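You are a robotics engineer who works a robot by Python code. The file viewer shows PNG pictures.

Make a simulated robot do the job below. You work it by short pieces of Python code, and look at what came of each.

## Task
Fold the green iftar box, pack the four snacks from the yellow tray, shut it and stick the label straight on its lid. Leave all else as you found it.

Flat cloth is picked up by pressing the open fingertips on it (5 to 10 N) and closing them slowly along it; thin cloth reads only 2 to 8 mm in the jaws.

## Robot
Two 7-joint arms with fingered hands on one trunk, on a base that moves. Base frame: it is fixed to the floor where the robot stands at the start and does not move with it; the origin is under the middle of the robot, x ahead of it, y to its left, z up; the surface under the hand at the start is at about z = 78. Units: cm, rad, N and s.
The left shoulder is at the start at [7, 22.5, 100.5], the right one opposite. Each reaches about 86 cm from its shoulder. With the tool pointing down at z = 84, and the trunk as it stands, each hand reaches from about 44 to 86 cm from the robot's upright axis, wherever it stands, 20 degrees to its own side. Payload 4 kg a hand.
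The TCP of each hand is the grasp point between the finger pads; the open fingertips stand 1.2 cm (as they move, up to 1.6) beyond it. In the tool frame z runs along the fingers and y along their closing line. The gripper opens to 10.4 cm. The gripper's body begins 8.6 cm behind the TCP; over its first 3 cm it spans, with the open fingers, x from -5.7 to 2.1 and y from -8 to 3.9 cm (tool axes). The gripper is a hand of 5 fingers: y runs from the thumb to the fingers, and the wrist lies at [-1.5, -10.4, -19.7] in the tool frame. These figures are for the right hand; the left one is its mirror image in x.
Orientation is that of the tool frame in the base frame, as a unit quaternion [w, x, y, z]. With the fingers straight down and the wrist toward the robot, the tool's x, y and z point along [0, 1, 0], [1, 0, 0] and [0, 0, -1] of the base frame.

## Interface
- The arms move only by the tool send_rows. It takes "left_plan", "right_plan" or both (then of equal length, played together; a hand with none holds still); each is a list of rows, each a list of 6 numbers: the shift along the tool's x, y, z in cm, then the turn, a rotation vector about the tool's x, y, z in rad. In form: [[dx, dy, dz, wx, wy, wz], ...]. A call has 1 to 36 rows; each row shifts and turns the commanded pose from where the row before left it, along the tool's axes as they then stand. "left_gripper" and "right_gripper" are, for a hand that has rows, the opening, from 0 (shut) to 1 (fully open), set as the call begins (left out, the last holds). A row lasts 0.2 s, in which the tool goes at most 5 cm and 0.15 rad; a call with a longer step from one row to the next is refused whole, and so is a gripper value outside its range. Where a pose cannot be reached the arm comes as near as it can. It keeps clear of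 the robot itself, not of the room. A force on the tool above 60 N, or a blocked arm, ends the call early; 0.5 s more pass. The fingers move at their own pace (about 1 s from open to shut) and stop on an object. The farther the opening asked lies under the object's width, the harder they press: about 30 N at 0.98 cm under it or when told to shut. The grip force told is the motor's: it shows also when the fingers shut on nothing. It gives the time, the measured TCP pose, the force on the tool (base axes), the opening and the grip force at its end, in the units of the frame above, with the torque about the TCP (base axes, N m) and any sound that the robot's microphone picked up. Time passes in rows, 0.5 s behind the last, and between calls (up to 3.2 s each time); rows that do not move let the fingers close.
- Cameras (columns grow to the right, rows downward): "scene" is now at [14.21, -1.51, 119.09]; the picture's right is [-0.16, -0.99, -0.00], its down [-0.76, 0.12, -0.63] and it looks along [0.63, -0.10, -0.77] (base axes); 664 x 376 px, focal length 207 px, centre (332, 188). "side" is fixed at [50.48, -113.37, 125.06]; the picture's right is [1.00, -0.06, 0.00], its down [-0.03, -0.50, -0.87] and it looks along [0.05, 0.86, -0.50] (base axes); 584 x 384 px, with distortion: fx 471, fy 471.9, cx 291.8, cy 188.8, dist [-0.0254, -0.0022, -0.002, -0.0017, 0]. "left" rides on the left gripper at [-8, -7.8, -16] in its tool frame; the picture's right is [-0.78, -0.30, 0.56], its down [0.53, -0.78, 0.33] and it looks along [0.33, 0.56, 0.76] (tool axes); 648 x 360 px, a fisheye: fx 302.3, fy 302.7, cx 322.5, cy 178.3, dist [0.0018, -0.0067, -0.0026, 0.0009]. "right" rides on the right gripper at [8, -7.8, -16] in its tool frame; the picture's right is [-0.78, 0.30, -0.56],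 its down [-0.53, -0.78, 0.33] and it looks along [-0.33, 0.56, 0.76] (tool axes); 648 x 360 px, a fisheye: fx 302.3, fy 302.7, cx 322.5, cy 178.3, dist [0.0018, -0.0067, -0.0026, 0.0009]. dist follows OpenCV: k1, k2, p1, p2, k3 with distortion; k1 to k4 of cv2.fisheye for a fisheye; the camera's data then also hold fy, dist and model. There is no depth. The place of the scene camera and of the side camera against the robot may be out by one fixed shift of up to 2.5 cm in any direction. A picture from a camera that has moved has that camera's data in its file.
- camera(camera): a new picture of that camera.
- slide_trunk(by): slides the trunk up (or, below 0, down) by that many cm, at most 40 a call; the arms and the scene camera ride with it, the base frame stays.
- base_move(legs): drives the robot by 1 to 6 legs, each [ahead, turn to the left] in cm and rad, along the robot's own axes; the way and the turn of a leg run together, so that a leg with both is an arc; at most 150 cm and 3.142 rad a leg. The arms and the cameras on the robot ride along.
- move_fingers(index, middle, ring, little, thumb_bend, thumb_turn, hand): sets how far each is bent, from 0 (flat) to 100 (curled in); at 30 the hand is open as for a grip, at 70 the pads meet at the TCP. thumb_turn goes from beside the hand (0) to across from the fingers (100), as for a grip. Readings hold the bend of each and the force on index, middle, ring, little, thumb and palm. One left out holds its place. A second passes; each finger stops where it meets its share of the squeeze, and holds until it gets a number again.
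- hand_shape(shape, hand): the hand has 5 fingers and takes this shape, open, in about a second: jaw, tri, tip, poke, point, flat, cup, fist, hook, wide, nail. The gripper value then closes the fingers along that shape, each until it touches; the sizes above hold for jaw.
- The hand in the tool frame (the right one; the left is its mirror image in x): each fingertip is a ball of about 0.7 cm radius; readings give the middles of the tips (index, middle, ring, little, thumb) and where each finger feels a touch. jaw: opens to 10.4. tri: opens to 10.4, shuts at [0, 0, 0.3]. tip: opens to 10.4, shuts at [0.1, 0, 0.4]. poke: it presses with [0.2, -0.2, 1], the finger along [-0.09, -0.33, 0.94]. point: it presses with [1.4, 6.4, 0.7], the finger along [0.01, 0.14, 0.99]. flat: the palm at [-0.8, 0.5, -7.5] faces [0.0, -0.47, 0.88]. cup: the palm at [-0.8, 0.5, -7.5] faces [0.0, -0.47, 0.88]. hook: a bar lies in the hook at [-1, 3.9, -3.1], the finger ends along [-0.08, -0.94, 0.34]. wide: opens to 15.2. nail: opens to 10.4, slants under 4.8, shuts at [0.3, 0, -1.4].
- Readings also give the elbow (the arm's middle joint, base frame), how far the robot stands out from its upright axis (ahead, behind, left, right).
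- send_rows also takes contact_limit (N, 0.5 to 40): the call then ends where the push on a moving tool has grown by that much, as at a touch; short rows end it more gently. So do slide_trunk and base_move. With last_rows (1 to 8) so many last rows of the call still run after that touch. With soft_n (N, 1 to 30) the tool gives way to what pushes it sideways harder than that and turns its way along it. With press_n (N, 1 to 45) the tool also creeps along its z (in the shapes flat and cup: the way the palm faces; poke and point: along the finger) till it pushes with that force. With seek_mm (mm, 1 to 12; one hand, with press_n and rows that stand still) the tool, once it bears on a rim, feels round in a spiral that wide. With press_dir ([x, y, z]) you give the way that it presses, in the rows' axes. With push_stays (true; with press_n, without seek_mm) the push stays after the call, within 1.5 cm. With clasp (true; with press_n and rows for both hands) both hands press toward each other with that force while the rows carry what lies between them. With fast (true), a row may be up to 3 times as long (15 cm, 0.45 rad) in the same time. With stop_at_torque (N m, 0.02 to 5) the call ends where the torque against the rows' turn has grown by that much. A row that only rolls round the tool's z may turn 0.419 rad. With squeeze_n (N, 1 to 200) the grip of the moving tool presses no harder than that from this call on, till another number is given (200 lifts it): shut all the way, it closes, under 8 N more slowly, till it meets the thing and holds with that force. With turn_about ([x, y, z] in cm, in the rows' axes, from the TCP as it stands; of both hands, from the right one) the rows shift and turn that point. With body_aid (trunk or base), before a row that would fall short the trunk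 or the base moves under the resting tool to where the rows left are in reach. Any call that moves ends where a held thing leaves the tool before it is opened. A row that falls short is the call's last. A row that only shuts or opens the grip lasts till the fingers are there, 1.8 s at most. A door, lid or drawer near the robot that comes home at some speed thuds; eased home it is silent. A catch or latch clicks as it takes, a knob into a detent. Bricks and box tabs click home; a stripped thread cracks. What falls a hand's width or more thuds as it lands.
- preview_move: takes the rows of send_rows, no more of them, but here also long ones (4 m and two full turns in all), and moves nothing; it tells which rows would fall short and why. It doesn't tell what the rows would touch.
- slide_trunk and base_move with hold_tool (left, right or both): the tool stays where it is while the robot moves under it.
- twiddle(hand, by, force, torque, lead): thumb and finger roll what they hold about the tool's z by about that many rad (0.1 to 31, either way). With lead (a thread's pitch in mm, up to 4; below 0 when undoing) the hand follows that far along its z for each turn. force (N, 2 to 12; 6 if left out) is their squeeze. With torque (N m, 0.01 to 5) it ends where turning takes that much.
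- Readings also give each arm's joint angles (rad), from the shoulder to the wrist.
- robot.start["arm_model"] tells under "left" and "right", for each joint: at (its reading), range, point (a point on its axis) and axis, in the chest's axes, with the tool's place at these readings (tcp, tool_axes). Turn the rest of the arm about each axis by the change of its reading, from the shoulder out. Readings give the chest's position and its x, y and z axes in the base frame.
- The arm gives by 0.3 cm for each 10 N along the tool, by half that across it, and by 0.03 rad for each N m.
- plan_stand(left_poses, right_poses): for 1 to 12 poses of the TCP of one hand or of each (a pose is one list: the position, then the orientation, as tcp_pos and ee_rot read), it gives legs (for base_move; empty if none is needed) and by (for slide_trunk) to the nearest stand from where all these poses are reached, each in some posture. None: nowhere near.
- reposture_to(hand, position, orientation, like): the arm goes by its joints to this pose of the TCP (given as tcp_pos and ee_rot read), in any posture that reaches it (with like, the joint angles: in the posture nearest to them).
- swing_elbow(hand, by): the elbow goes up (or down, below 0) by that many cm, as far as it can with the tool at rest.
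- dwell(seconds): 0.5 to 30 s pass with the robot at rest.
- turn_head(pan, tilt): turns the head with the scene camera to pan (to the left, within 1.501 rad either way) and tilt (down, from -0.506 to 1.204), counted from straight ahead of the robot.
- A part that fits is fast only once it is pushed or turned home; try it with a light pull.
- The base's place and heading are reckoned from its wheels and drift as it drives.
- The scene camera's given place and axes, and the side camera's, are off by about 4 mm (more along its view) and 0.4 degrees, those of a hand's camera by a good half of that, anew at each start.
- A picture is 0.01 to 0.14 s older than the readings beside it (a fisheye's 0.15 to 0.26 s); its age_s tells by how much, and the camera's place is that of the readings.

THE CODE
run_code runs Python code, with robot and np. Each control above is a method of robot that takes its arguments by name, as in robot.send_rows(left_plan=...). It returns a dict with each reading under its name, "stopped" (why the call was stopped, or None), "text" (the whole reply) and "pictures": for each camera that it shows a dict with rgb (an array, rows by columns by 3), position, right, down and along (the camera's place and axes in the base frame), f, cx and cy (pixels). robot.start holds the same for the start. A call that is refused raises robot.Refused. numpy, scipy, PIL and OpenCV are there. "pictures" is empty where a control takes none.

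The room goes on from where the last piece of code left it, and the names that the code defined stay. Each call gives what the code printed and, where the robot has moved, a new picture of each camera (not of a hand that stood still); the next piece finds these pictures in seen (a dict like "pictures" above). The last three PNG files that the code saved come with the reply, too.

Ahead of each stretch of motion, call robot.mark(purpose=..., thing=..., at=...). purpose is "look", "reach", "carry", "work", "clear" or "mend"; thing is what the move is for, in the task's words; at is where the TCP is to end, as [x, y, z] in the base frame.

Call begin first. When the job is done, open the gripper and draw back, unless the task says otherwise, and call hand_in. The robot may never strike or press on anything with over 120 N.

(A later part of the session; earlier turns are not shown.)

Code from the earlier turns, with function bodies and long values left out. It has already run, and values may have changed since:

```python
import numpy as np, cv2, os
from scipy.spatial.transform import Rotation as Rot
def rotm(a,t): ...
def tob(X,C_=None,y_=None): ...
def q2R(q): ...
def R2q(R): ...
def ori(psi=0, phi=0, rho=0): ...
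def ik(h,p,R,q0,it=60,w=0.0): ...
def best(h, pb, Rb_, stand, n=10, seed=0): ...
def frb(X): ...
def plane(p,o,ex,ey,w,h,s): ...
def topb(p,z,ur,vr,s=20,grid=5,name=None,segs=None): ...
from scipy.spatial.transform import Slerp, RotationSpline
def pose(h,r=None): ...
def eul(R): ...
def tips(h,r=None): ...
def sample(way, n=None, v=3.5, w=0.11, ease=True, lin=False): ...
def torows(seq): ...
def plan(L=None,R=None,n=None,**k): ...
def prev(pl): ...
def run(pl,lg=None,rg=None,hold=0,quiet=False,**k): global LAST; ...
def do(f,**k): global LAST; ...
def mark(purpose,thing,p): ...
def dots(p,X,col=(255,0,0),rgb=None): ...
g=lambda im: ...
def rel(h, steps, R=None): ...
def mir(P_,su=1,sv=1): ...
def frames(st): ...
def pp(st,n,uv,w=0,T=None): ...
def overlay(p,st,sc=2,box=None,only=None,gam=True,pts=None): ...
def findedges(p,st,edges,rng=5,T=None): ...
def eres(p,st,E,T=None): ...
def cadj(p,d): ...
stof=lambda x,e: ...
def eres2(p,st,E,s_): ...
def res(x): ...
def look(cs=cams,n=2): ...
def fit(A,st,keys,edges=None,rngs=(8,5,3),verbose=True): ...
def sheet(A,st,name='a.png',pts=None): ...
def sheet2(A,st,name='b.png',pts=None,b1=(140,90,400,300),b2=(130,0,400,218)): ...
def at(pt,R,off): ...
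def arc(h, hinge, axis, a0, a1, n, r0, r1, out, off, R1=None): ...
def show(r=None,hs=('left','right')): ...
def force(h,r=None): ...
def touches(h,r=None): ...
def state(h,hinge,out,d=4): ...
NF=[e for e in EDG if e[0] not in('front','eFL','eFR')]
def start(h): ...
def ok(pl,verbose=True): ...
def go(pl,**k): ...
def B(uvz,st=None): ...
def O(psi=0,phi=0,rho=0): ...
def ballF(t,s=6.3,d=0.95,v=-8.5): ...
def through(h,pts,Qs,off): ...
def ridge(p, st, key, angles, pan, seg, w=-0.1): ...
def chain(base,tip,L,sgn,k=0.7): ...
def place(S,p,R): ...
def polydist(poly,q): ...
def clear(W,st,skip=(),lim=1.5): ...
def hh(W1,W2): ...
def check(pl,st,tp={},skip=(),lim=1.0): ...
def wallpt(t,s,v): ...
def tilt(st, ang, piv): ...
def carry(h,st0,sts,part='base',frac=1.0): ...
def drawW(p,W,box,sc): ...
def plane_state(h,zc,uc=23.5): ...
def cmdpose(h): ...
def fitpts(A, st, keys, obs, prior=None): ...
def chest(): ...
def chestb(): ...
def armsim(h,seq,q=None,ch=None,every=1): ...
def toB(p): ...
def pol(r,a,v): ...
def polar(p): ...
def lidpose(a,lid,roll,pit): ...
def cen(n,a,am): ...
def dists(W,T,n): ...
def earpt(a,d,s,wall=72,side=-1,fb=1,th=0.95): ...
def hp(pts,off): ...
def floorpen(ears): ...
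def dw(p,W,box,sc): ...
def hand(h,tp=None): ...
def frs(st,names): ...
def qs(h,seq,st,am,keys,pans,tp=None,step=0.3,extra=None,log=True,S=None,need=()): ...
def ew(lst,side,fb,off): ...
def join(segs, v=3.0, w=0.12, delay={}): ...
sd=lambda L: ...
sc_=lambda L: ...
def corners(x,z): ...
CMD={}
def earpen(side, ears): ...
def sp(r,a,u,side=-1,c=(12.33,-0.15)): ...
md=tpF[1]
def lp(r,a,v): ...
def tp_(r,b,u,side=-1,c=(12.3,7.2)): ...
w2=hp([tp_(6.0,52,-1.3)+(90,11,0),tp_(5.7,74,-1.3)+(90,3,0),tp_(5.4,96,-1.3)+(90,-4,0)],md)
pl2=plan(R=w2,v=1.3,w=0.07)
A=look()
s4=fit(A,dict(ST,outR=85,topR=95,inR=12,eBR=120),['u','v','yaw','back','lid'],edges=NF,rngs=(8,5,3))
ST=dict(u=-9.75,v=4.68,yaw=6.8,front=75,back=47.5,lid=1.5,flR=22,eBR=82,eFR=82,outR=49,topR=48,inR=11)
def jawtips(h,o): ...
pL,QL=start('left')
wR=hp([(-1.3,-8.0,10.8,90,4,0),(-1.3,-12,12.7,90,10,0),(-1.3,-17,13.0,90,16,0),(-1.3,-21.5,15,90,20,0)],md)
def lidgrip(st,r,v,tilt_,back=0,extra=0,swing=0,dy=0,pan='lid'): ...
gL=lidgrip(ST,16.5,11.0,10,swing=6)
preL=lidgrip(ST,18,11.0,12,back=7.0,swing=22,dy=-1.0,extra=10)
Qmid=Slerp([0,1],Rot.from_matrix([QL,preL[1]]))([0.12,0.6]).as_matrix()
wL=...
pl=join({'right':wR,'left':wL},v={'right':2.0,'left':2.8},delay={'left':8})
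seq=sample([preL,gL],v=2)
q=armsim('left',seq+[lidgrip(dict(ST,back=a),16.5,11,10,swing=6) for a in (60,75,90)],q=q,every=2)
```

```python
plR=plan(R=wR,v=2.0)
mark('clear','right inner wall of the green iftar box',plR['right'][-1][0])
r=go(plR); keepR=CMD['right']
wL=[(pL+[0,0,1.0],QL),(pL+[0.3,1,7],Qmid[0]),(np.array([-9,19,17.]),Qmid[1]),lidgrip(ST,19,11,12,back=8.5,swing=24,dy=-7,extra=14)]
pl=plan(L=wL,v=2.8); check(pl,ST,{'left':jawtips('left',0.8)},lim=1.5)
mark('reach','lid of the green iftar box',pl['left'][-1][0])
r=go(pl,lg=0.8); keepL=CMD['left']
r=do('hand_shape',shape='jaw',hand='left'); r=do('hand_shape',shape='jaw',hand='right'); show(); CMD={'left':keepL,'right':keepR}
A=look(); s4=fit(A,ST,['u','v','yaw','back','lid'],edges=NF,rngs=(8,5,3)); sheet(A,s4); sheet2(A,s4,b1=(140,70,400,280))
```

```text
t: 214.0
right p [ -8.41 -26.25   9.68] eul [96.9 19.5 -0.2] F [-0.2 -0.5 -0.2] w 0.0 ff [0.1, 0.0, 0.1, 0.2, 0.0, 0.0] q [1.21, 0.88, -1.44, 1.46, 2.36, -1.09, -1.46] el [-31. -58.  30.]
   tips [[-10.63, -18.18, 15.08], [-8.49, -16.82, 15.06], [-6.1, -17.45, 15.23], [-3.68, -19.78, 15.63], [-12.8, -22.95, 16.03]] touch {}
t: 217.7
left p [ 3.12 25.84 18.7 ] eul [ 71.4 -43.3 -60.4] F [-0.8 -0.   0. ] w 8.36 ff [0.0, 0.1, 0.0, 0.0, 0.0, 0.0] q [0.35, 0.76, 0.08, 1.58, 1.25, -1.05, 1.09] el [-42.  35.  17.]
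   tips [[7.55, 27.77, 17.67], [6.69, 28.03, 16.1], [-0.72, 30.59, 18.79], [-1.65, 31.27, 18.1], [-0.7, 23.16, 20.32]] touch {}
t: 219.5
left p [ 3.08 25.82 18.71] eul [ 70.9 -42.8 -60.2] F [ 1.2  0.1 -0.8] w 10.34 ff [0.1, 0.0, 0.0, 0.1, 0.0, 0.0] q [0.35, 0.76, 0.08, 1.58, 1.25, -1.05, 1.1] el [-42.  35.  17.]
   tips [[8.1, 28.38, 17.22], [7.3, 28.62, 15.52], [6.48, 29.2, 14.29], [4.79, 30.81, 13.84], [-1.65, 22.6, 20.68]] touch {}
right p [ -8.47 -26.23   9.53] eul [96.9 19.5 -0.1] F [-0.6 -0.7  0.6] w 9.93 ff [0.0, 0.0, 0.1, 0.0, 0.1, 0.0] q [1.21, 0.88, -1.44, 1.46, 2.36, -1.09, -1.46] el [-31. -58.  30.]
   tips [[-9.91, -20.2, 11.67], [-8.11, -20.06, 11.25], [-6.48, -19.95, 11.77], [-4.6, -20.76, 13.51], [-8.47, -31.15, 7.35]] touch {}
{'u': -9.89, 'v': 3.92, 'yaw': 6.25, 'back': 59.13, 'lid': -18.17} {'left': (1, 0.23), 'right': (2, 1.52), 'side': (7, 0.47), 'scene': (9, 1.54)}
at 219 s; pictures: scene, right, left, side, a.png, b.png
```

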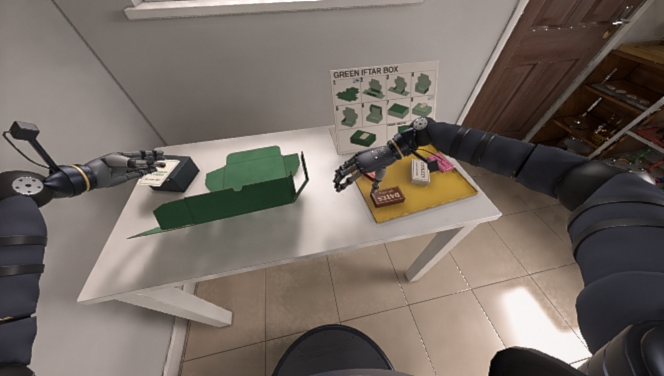

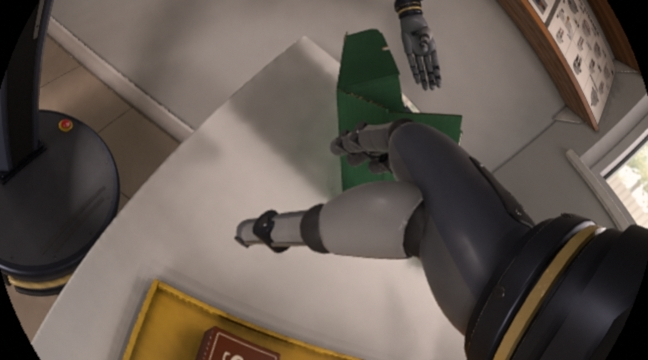

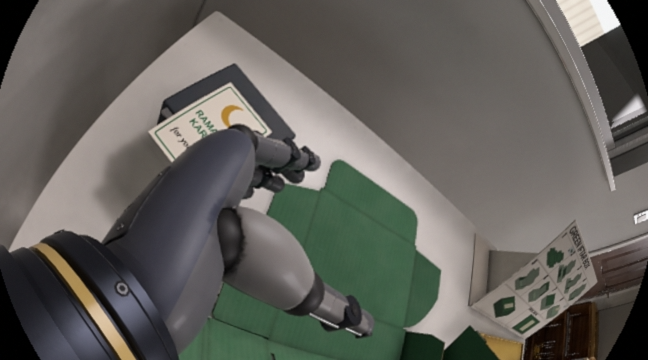

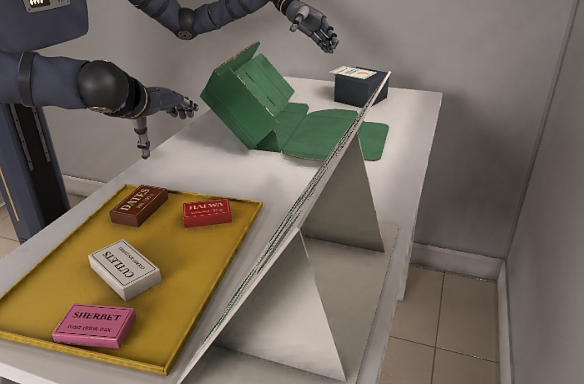

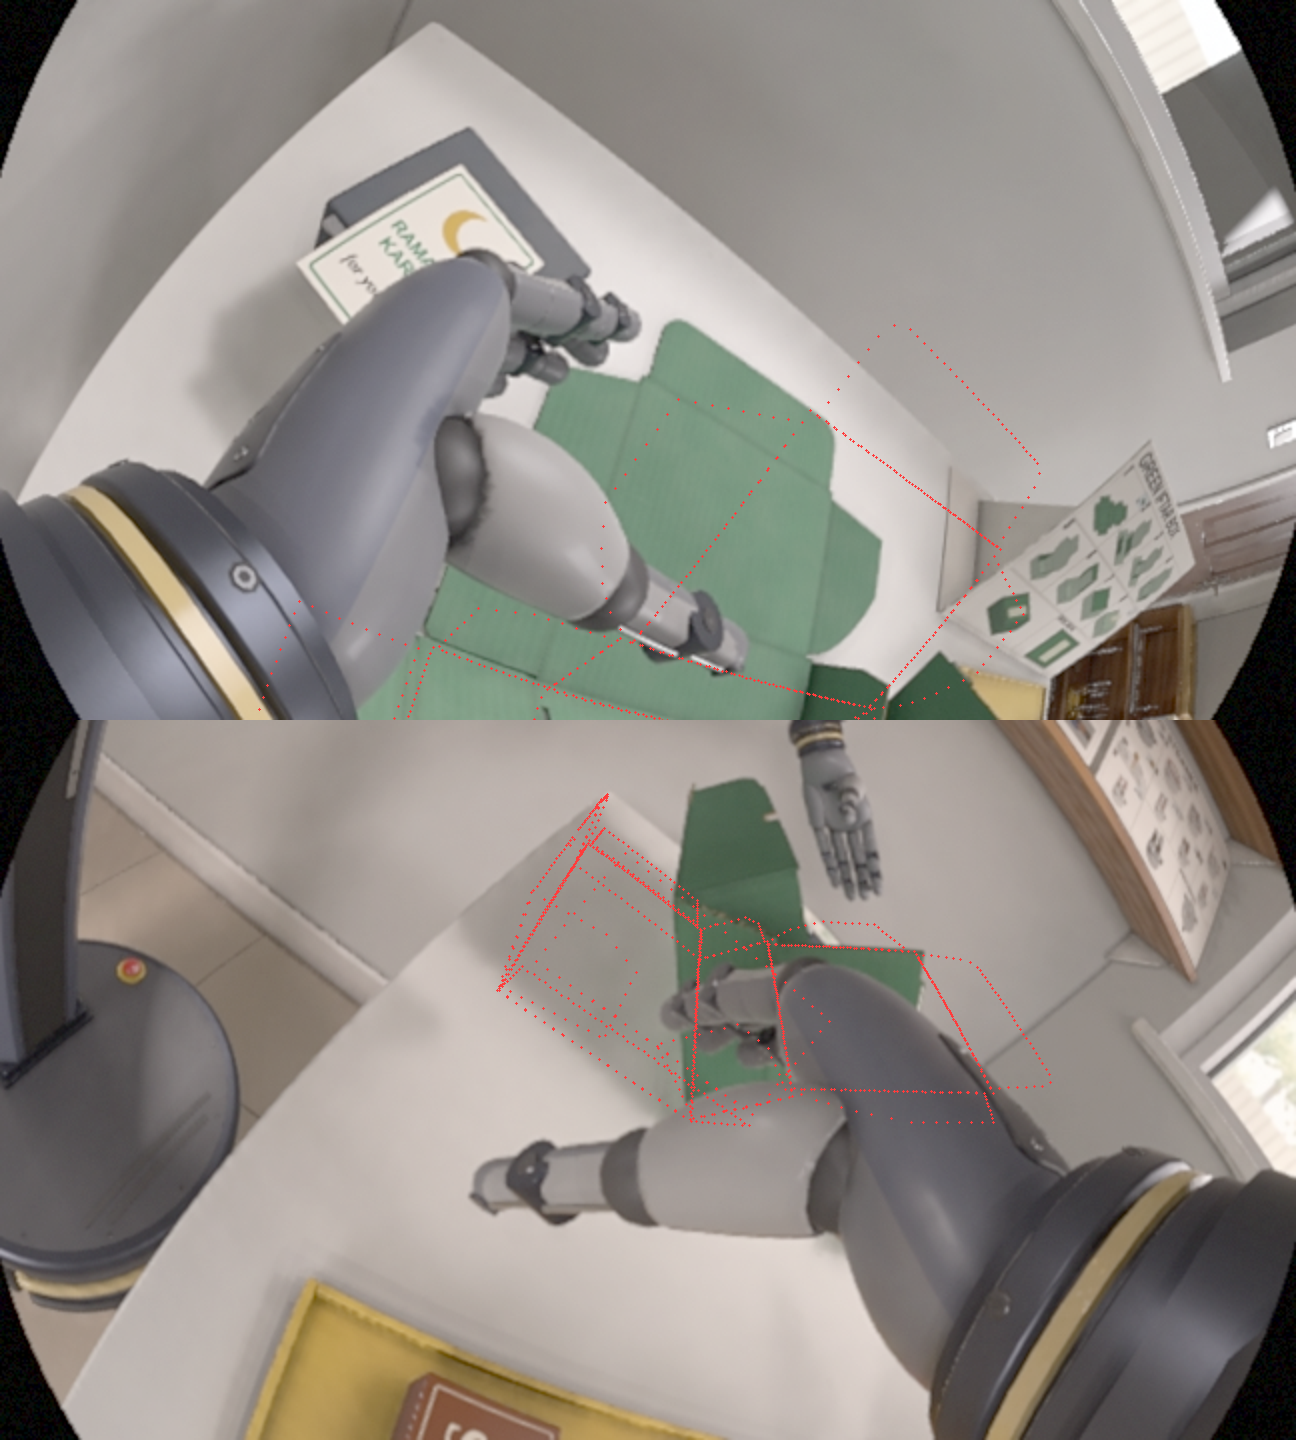

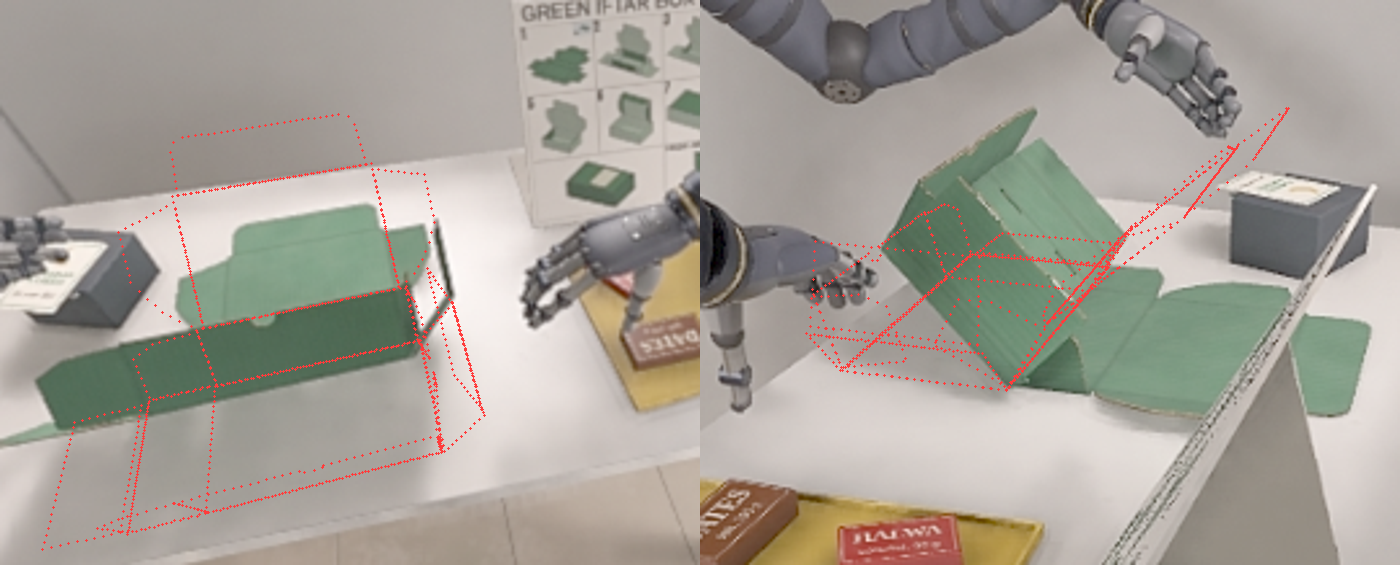

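```python
A=look(n=3)
s0=dict(tilt(dict(ST,u=-9.0),50,7.96),back=50,lid=0,front=75)
sdp=lambda x,y:(130+(x-700)*270/700,y*270/700); scp=lambda x,y:(140+x*260/700,70+y*260/700)
obs=[('side','base',(-7.96,-12.33),sdp(882,246)),('side','base',(7.96,-12.33),sdp(1022,384)),('side','back',(15.27,-12.08),sdp(1089,394)),('side','inR',(-7.28,-27.45),sdp(962,178)),('side','inR',(7.28,-27.45),sdp(1086,315)),
('side','front',(-15.24,-12.08),sdp(918,183)),('side','inL',(-7.28,27.45),sdp(1039,140)),('side','eFL',(-13.35,19.46),sdp(1030,107)),
('scene','base',(-7.96,-12.33),scp(415,353)),('scene','front',(-15.24,-12.08),scp(407,285)),('scene','front',(-15.24,12.08),scp(120,343)),('scene','eFL',(-13.35,19.46),scp(35,381)),('scene','inR',(-7.28,-27.45),scp(437,219)),('scene','outR',(-7.96,-19.66),scp(452,295)),('scene','lid',(30.63,11.27),scp(231,258)),('scene','lid',(30.63,-11.27),scp(381,232)),
('left','back',(15.27,-11.7),(403.5,328.5)),('left','lid',(30.63,11.0),(324,190)),('left','lid',(30.63,-11.0),(416,247))]
s4=fitpts(A,s0,['u','v','yaw','z','ry','back','front','outR','topR'],obs); sheet(A,s4); sheet2(A,s4,b1=(110,100,370,310))
```

```text
{'u': -7.25, 'v': 4.88, 'yaw': 6.39, 'z': 5.84, 'ry': 45.69, 'back': 44.51, 'front': 75.11, 'outR': 43.07, 'topR': 39.55} rms 1.2
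at 219 s; pictures: a.png, b.png
```

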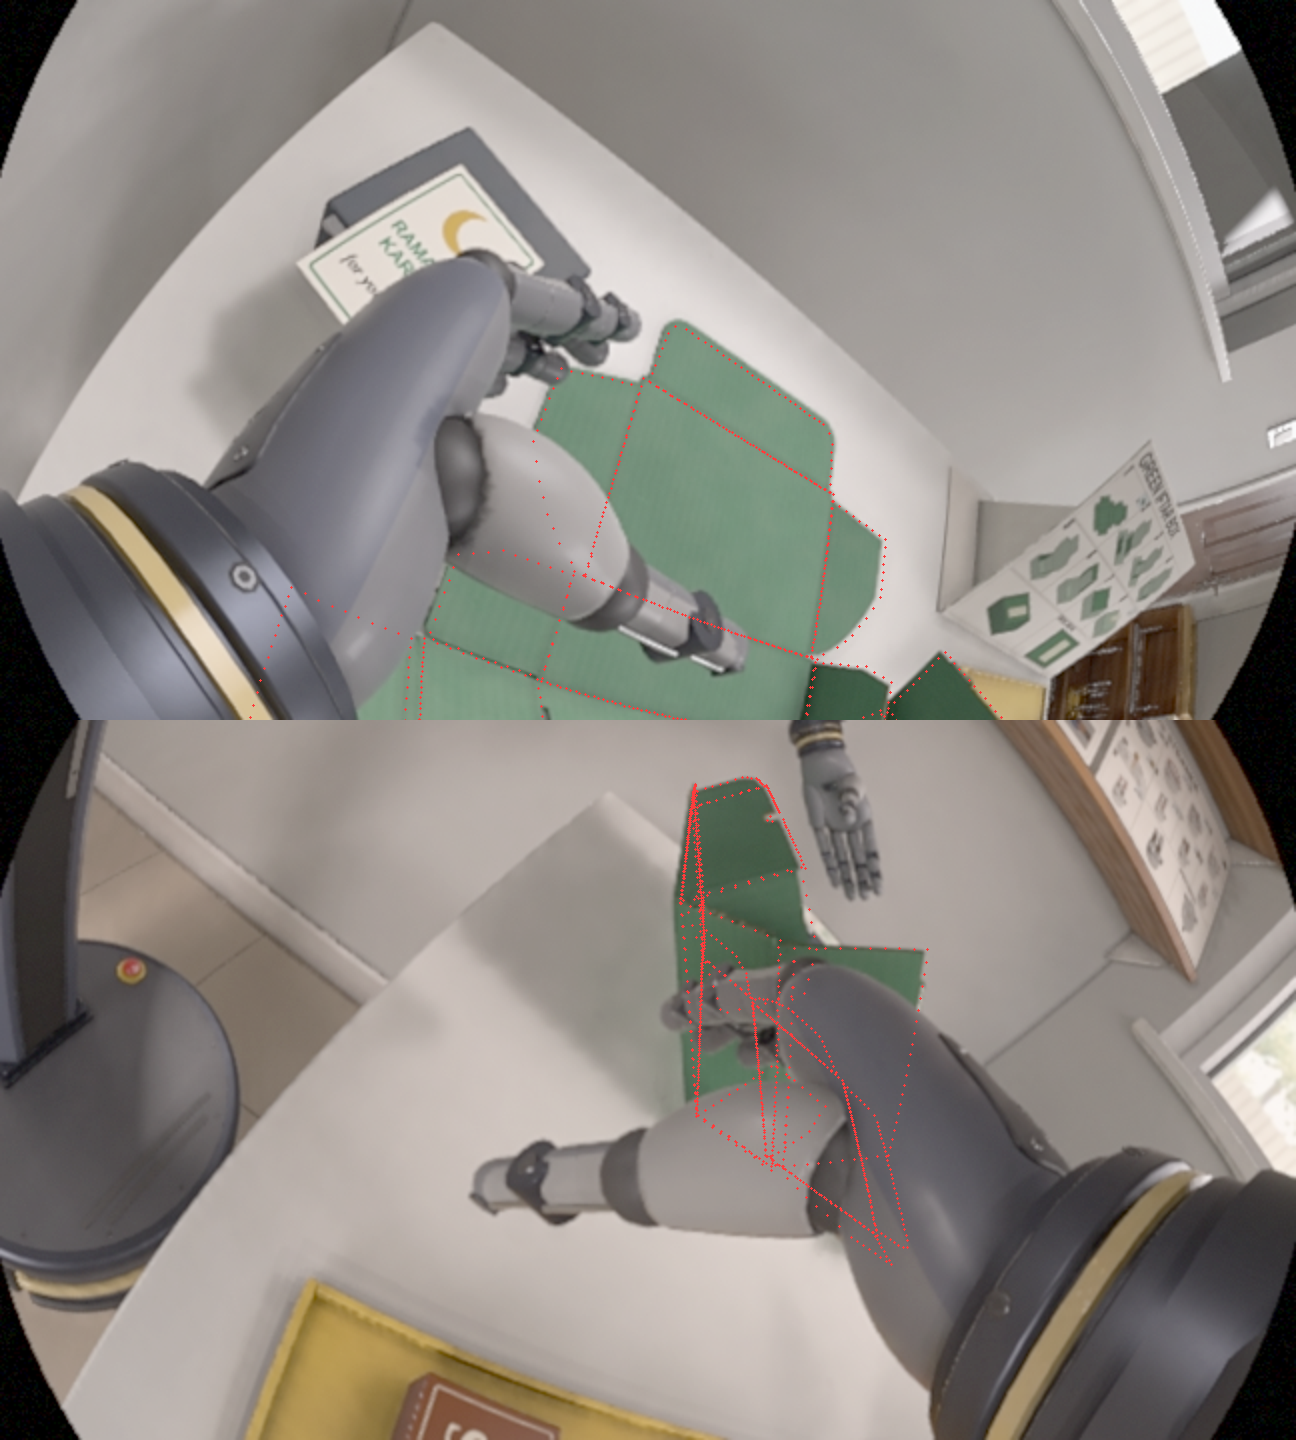

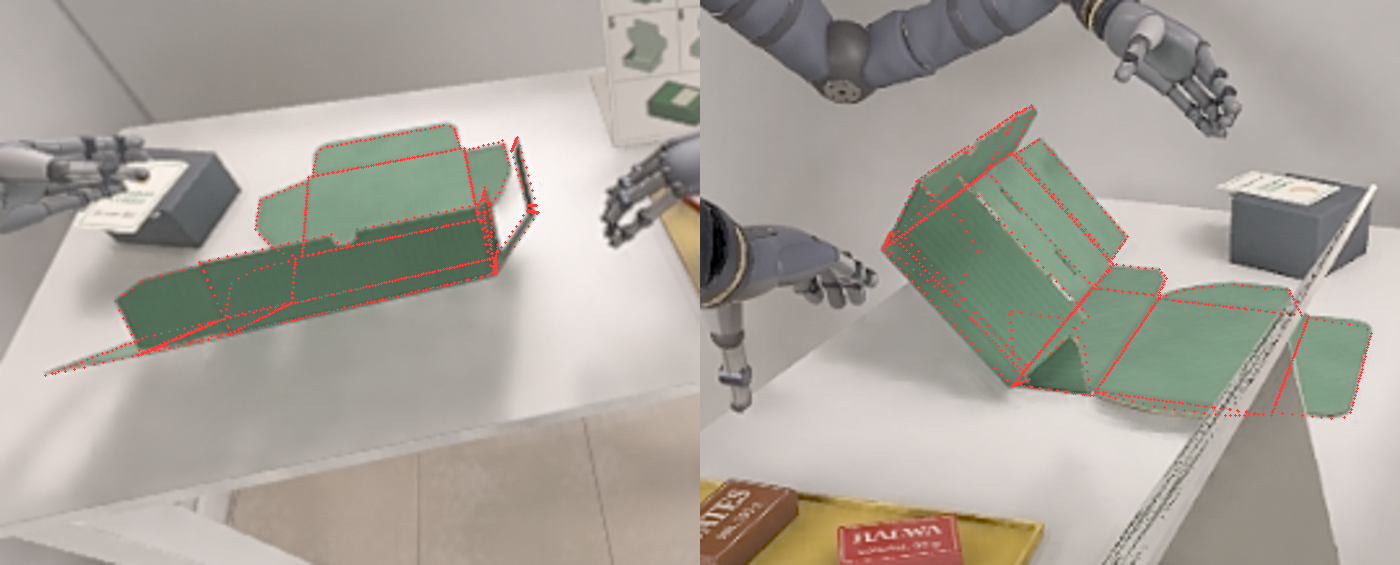

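```python
yaw=6.39; bc=pp(s4,'base',(7.96,0))[0]; c=bc[:2]-7.96*np.array([np.cos(np.radians(yaw)),np.sin(np.radians(yaw))]); print(bc,c)
ST=dict(u=c[0],v=c[1],yaw=yaw,front=75,back=45,lid=0,flR=22,eBR=84,eFR=82,outR=43,topR=39.5,inR=11)
def axes(z,y):
    Ry=rotm([0,0,1],np.radians(ST['yaw'])); z=Ry@np.array(z,float); z/=np.linalg.norm(z); y=Ry@np.array(y,float); y-=z*(y@z); y/=np.linalg.norm(y); return np.c_[np.cross(y,z),y,z]
tj=jawtips('left',0.1); rg_=tj[2]
Qp=axes([0.3,-0.62,-0.72],[0.9,0.42,0]); print(np.degrees(Rot.from_matrix(Qp@start('left')[1].T).magnitude()))
wL=[(at(B(p),Qp,rg_),Qp) for p in [(-0.3,23,13.5),(-1.6,22.5,10),(-1.8,22.5,5),(-1.8,22.5,1.2)]]
pl=plan(L=wL,v=1.6)
S=hand('left',tj); tl=45.7
for i,(p,Q) in enumerate(pl['left']):
    W=place(S,p,Q)
    while tl>0 and min(dists(W,frames(tilt(ST,tl,7.96)),n).min() for n in ['inL','outL','topL'])<0: tl-=0.5
    print(i,tl,clear(W,tilt(ST,tl,7.96),lim=1.0))
q=armsim('left',pl['left'],every=4); print(ok(pl))
```

```text
[-1.72475189  5.49922615  0.09036775] [-9.63529927  4.61331409]
31.434623476688238
0 45.7 {}
1 45.7 {}
2 45.7 {}
3 45.7 {}
4 45.7 {}
5 45.7 {}
6 45.7 {}
7 45.7 {}
8 45.7 {}
9 45.7 {'eFL': (0.7, 'thumb')}
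10 45.7 {'eFL': (-0.3, 'thumb')}
11 45.7 {'eFL': (-0.2, 'thumb')}
12 45.7 {'eFL': (0.0, 'thumb')}
13 45.7 {'eFL': (-0.3, 'thumb'), 'inL': (0.1, 'little')}
14 40.2 {'eFL': (-0.6, 'thumb'), 'outL': (0.9, 'thumb'), 'topL': (0.9, 'thumb'), 'inL': (0.1, 'little')}
15 35.2 {'eFL': (-0.4, 'thumb'), 'outL': (1.0, 'thumb'), 'inL': (0.0, 'little')}
16 29.200000000000003 {'eFL': (-0.1, 'thumb'), 'inL': (0.1, 'little')}
17 23.700000000000003 {'eFL': (0.5, 'thumb'), 'inL': (0.0, 'little')}
18 17.700000000000003 {'inL': (0.1, 'little')}
19 12.200000000000003 {'inL': (0.0, 'little')}
20 6.700000000000003 {'inL': (0.1, 'little')}
21 2.200000000000003 {'inL': (0.0, 'little'), 'table': (0.7, 'little')}
0 [0.36, 0.76, 0.08, 1.57, 1.26, -1.05, 1.09] err 0.0 sw 48.1 el [-42.  35.  17.] wr [-13.  38.  28.]
4 [0.12, 0.84, 0.21, 1.81, 1.22, -1.04, 1.11] err 0.0 sw 42.6 el [-48.  36.  17.] wr [-19.  37.  29.]
8 [-0.16, 0.85, 0.39, 2.05, 1.11, -1.03, 1.09] err 0.0 sw 36.6 el [-54.  37.  17.] wr [-25.  35.  29.]
12 [-0.35, 0.8, 0.47, 2.22, 0.95, -1.02, 1.02] err 0.0 sw 32.2 el [-58.  36.  17.] wr [-30.  32.  28.]
16 [-0.42, 0.7, 0.4, 2.16, 0.88, -0.88, 0.92] err 0.0 sw 33.7 el [-61.  34.  15.] wr [-31.  31.  22.]
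20 [-0.44, 0.65, 0.32, 2.07, 0.86, -0.76, 0.84] err 0.0 sw 36.2 el [-62.  32.  14.] wr [-31.  31.  17.]
21 [-0.44, 0.64, 0.31, 2.05, 0.86, -0.74, 0.82] err 0.0 sw 36.7 el [-62.  32.  14.] wr [-31.  31.  16.]
True
at 219 s; pictures: scene, side
```

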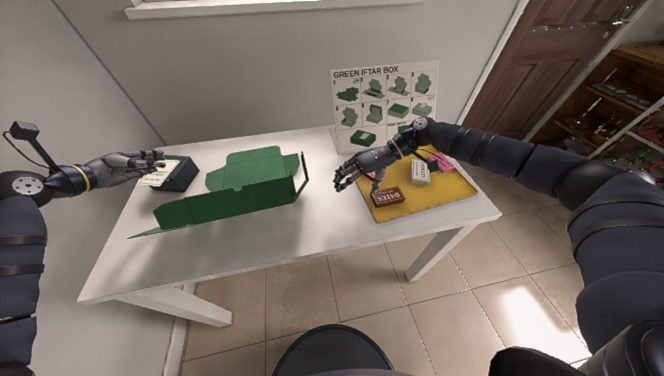

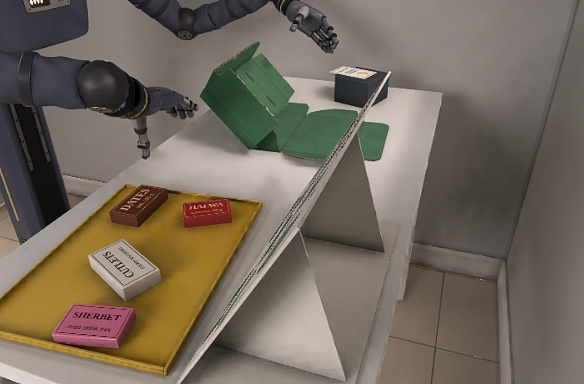

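```python
Qp=axes([0.22,-0.58,-0.78],[0.9,0.36,0])
wL=[(at(B(p),Qp,rg_),Qp) for p in [(1.0,24.5,13.5),(-0.3,24.0,9.5),(-0.5,24.0,5),(-0.5,24.0,1.4)]]
pl=plan(L=wL,v=1.5); tl=45.7
for i,(p,Q) in enumerate(pl['left']):
    W=place(S,p,Q)
    while tl>0 and min(dists(W,frames(tilt(ST,tl,7.96)),n).min() for n in ['inL','outL','topL'])<0: tl-=0.5
    c_=clear(W,tilt(ST,tl,7.96),lim=1.0)
    if c_: print(i,round(tl),c_, toB(p+Q@tj[3]).round(1))
print(ok(pl))
```

```text
13 46 {'eFL': (1.0, 'thumb')} [-0.2 26.2 12.3]
14 46 {'eFL': (0.9, 'thumb'), 'topL': (0.9, 'thumb'), 'inL': (0.6, 'little')} [-0.7 26.  10.7]
15 43 {'outL': (0.9, 'thumb'), 'topL': (0.5, 'thumb'), 'inL': (0.1, 'little')} [-0.9 25.9  9.2]
16 38 {'outL': (1.0, 'thumb'), 'topL': (0.6, 'thumb'), 'inL': (0.1, 'little')} [-1.  25.9  7.9]
17 32 {'topL': (0.8, 'thumb'), 'inL': (0.1, 'little')} [-1.1 25.9  6.5]
18 27 {'topL': (0.9, 'thumb'), 'inL': (0.0, 'little')} [-1.1 25.9  5.3]
19 21 {'inL': (0.1, 'little')} [-1.1 25.9  4.2]
20 15 {'inL': (0.0, 'little')} [-1.1 25.9  3.2]
21 10 {'inL': (0.0, 'little')} [-1.1 25.9  2.3]
22 5 {'inL': (0.0, 'ring'), 'table': (1.0, 'ring')} [-1.1 25.9  1.5]
True
at 219 s; pictures: scene, side
```

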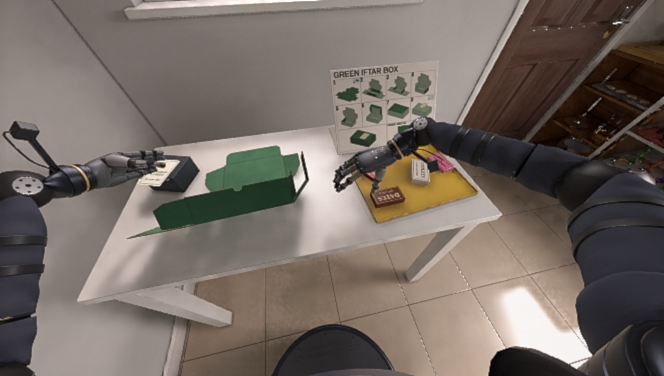

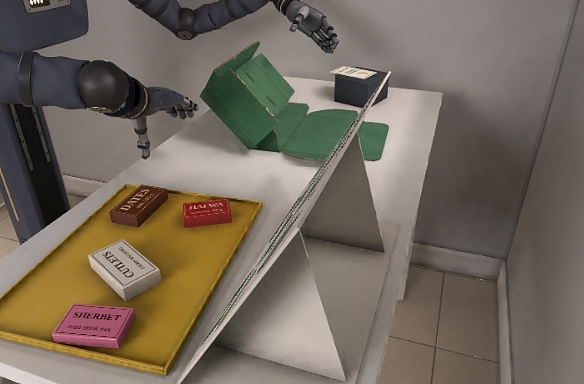

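```python
mark('mend','green iftar box',pl['left'][-1][0])
r=go(pl,lg=0.1)
A=look(); s4=fit(A,ST,['u','v','yaw','ry','z','back','lid'],edges=NF,rngs=(14,8,5,3)); sheet(A,s4); sheet2(A,s4,b1=(140,70,400,280))
```

```text
t: 224.3
left p [-13.02  26.03   3.13] eul [ 28.6  -0.9 -38.2] F [-0.6  0.3 -0.3] w 0.86 ff [0.0, 0.0, 0.1, 0.1, 0.0, 0.0] q [-0.37, 0.72, 0.29, 2.0, 0.91, -0.83, 0.75] el [-60.  34.  15.]
   tips [[-11.61, 26.04, 3.14], [-12.29, 27.18, 2.16], [-12.94, 28.54, 1.32], [-13.58, 30.38, 1.4], [-14.07, 25.15, 2.9]] touch {}
{'u': -10.18, 'v': 4.76, 'yaw': 6.27, 'ry': 0.14, 'z': 0.0, 'back': 49.63, 'lid': -2.07} {'left': (26, 0.55), 'right': (28, 0.77), 'side': (31, 0.75), 'scene': (53, 0.56)}
at 225 s; pictures: scene, left, side, a.png, b.png
```

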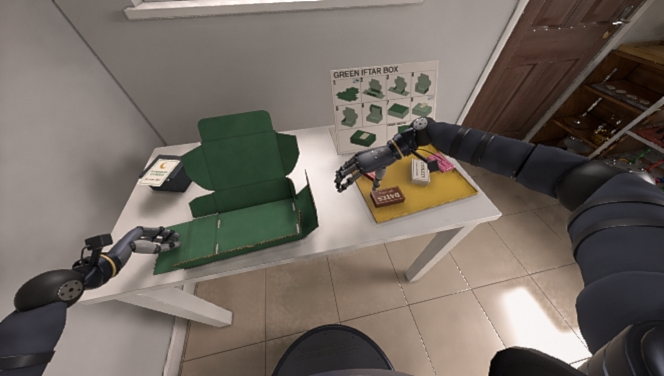

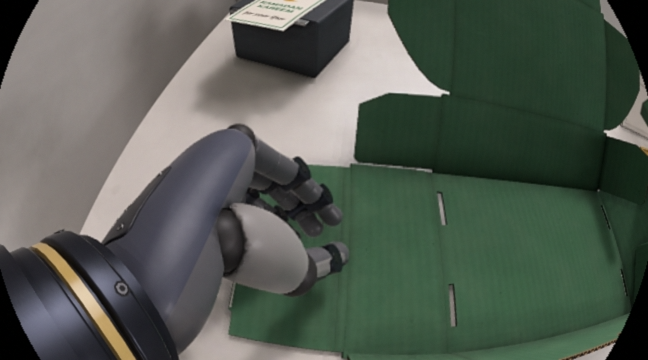

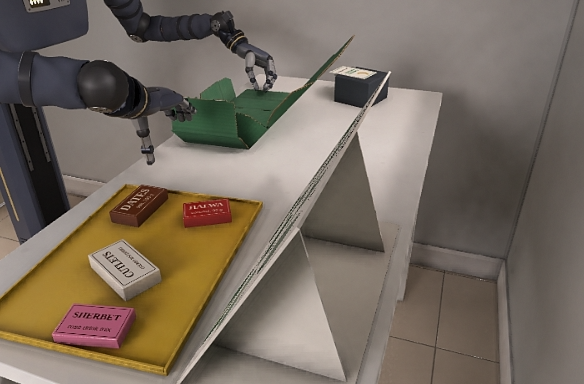

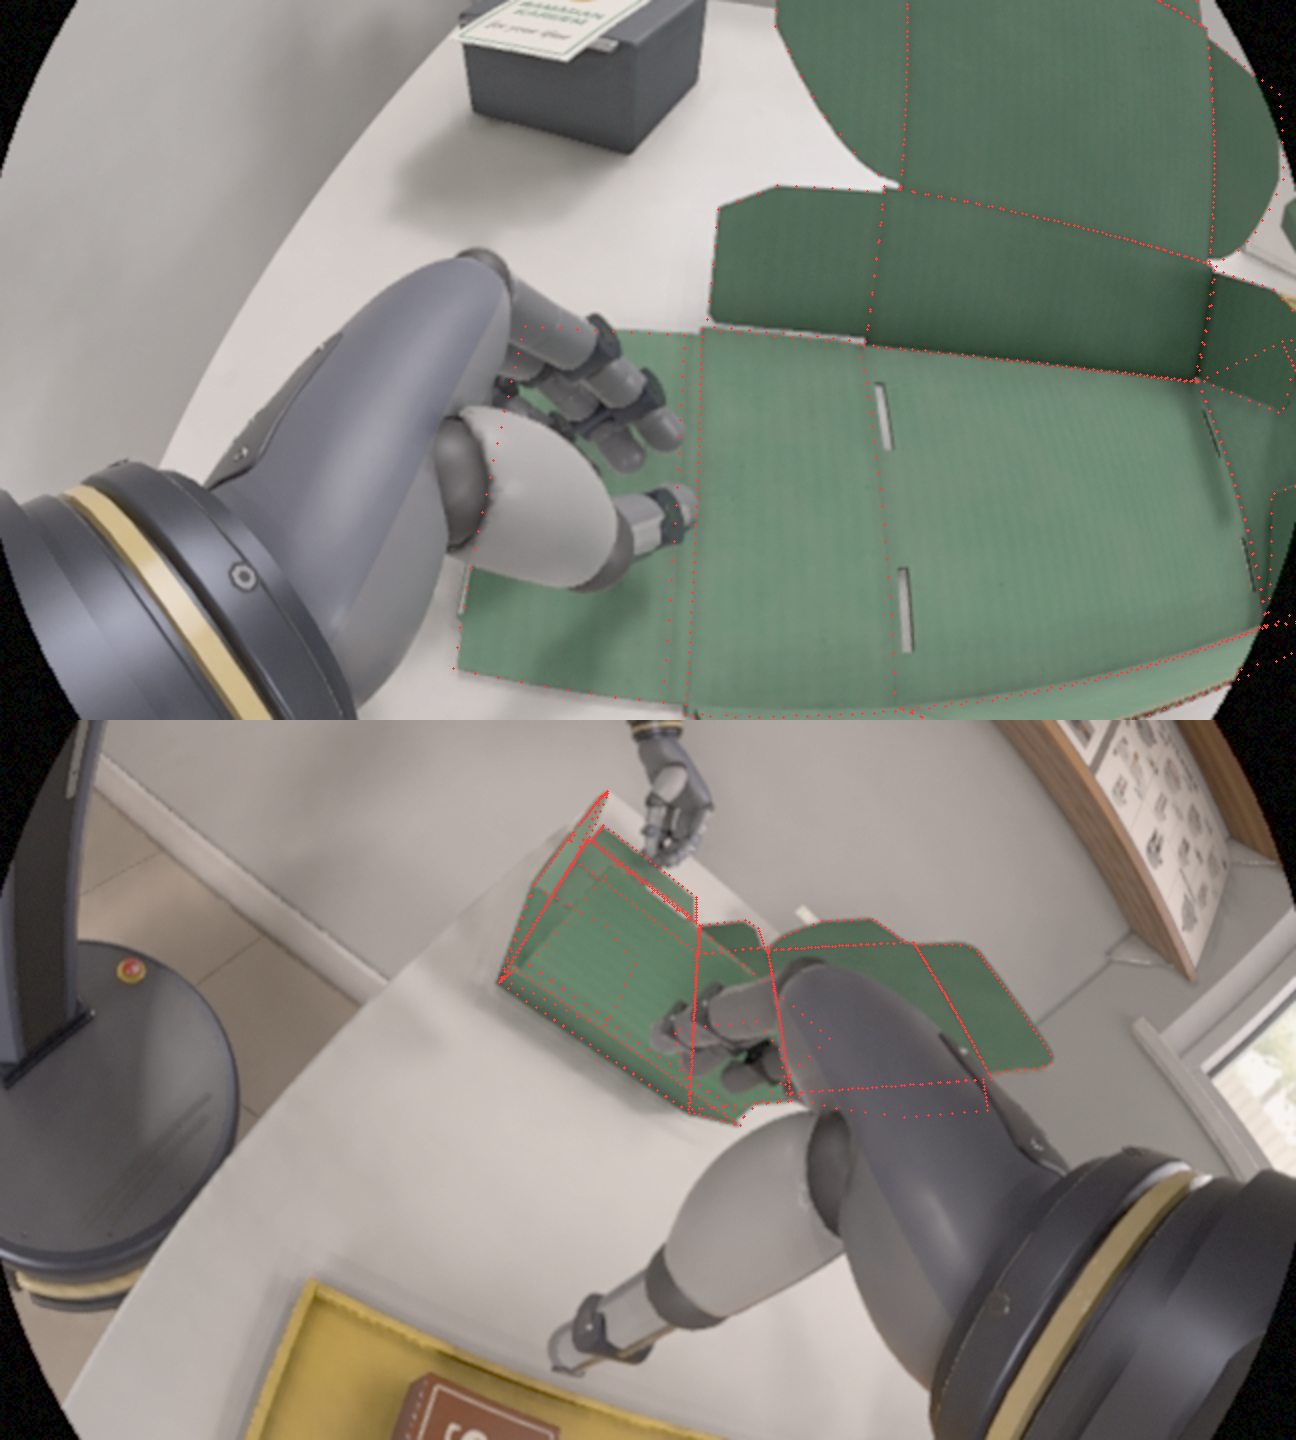

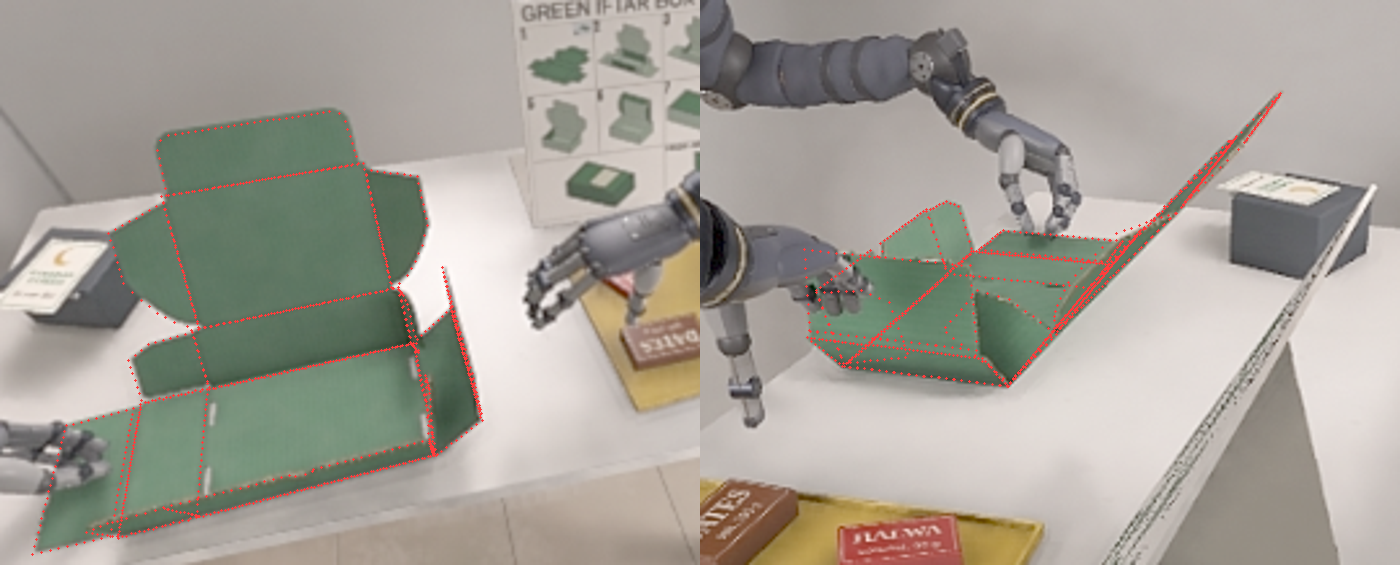

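```python
s4=fit(A,dict(s4,ry=0,z=0,lid=0),['u','v','yaw','back'],edges=NF,rngs=(4,3))
ST=dict(ST,u=s4['u'],v=s4['v'],yaw=s4['yaw'],back=s4['back'],lid=0)
gL=lidgrip(ST,16.5,10.9,10,swing=6); preL=lidgrip(ST,17.5,11.0,12,back=7.6,swing=20,dy=-0.8,extra=8)
pL,QL=start('left')
w0=lidgrip(ST,16.5,11,18,back=10.5,swing=24,dy=-7.5,extra=14)
Qm_=Slerp([0,1],Rot.from_matrix([QL,w0[1]]))(0.3).as_matrix()
pl=plan(L=[(pL+[3,0.3,7],Qm_),w0,preL,gL],v=2.3)
check(pl,ST,{'left':jawtips('left',0.7)},lim=1.5); q=armsim('left',pl['left'],every=5); print(ok(pl))
```

```text
{'u': -10.21, 'v': 4.77, 'yaw': 6.18, 'back': 48.12} {'left': (26, 0.55), 'right': (28, 0.74), 'side': (29, 0.85), 'scene': (53, 0.54)}
13 {'l': {'disp': (0.9, 'little')}} 
14 {'l': {'disp': (0.7, 'little')}} 
15 {'l': {'disp': (1.0, 'little')}} 
18 {'l': {'flL': (0.9, 'palm')}} 
0 [-0.36, 0.72, 0.29, 1.99, 0.92, -0.83, 0.75] err 0.0 sw 38.3 el [-59.  34.  15.] wr [-28.  33.  18.]
5 [-0.2, 0.82, 0.32, 1.96, 1.1, -0.98, 0.89] err 0.0 sw 39.0 el [-55.  36.  16.] wr [-25.  35.  24.]
10 [0.29, 0.83, 0.11, 1.58, 1.31, -1.08, 0.98] err 0.0 sw 47.8 el [-44.  36.  18.] wr [-15.  39.  28.]
15 [0.63, 0.65, -0.1, 1.13, 1.38, -1.19, 0.9] err 0.0 sw 56.2 el [-35.  31.  18.] wr [-5. 38. 23.]
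18 [0.7, 0.56, -0.15, 1.03, 1.42, -1.28, 0.91] err 0.0 sw 57.6 el [-33.  29.  18.] wr [-3. 35. 22.]
True
at 227 s; pictures: scene, side
```

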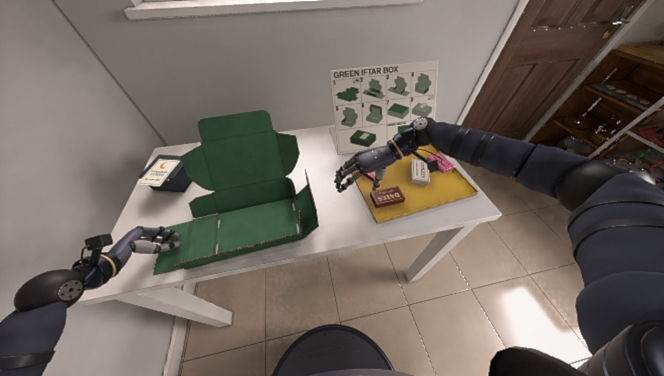

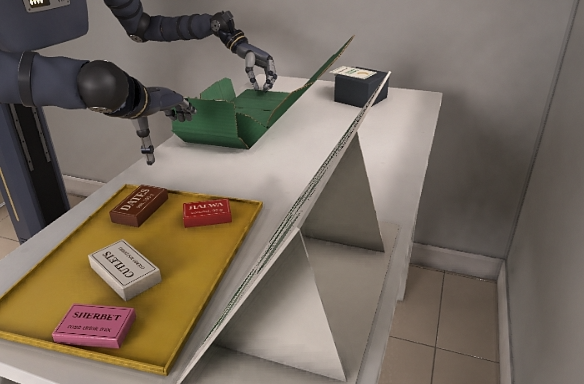

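```python
gL=lidgrip(ST,17.3,10.9,10,swing=6); preL=lidgrip(ST,19.6,11.0,13,back=7.4,swing=20,dy=-0.8,extra=8); w0=lidgrip(ST,18,11,18,back=10.3,swing=24,dy=-7.0,extra=14)
pl=plan(L=[(pL+[3,0.3,7],Qm_),w0,preL,gL],v=2.3)
check(pl,ST,{'left':jawtips('left',0.5)},lim=2.0)
mark('reach','lid of the green iftar box',gL[0])
r=go(pl,lg=0.5)
A=look(); s4=fit(A,ST,['u','v','yaw','back'],edges=NF,rngs=(6,3)); sheet(A,s4); sheet2(A,s4,b1=(140,70,400,280))
T=frames(s4); print(((tips('left')-T['lid'][1])@T['lid'][0]).round(2))
```

```text
1 {'l': {'inL': (1.9, 'ring')}} 
15 {'l': {'flL': (1.9, 'index')}} 
16 {'l': {'flL': (1.9, 'index')}} 
17 {'l': {'flL': (1.8, 'index')}} 
18 {'l': {'flL': (1.7, 'index')}} 
19 {'l': {'flL': (0.9, 'palm')}} 
t: 231.6
left p [ 7.98 17.67 12.65] eul [ 81.5 -72.8 -47.2] F [ 0.1 -0.3 -0.4] w 5.06 ff [0.0, 0.0, 0.1, 0.0, 0.0, 0.0] q [0.72, 0.55, -0.13, 1.03, 1.39, -1.3, 0.92] el [-32.  29.  18.]
   tips [[10.9, 17.84, 10.87], [9.69, 18.05, 9.61], [8.68, 18.57, 8.39], [7.73, 19.93, 7.53], [5.48, 16.71, 14.82]] touch {}
{'u': -10.14, 'v': 4.65, 'yaw': 6.55, 'back': 48.28} {'left': (15, 0.68), 'right': (26, 0.91), 'side': (27, 0.87), 'scene': (56, 0.66)}
[[25.8  10.7  -3.55]
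 [24.07 11.05 -3.51]
 [22.54 11.68 -3.61]
 [21.37 13.15 -3.6 ]
 [25.08 10.2   3.19]]
at 233 s; pictures: scene, left, side, a.png, b.png
```

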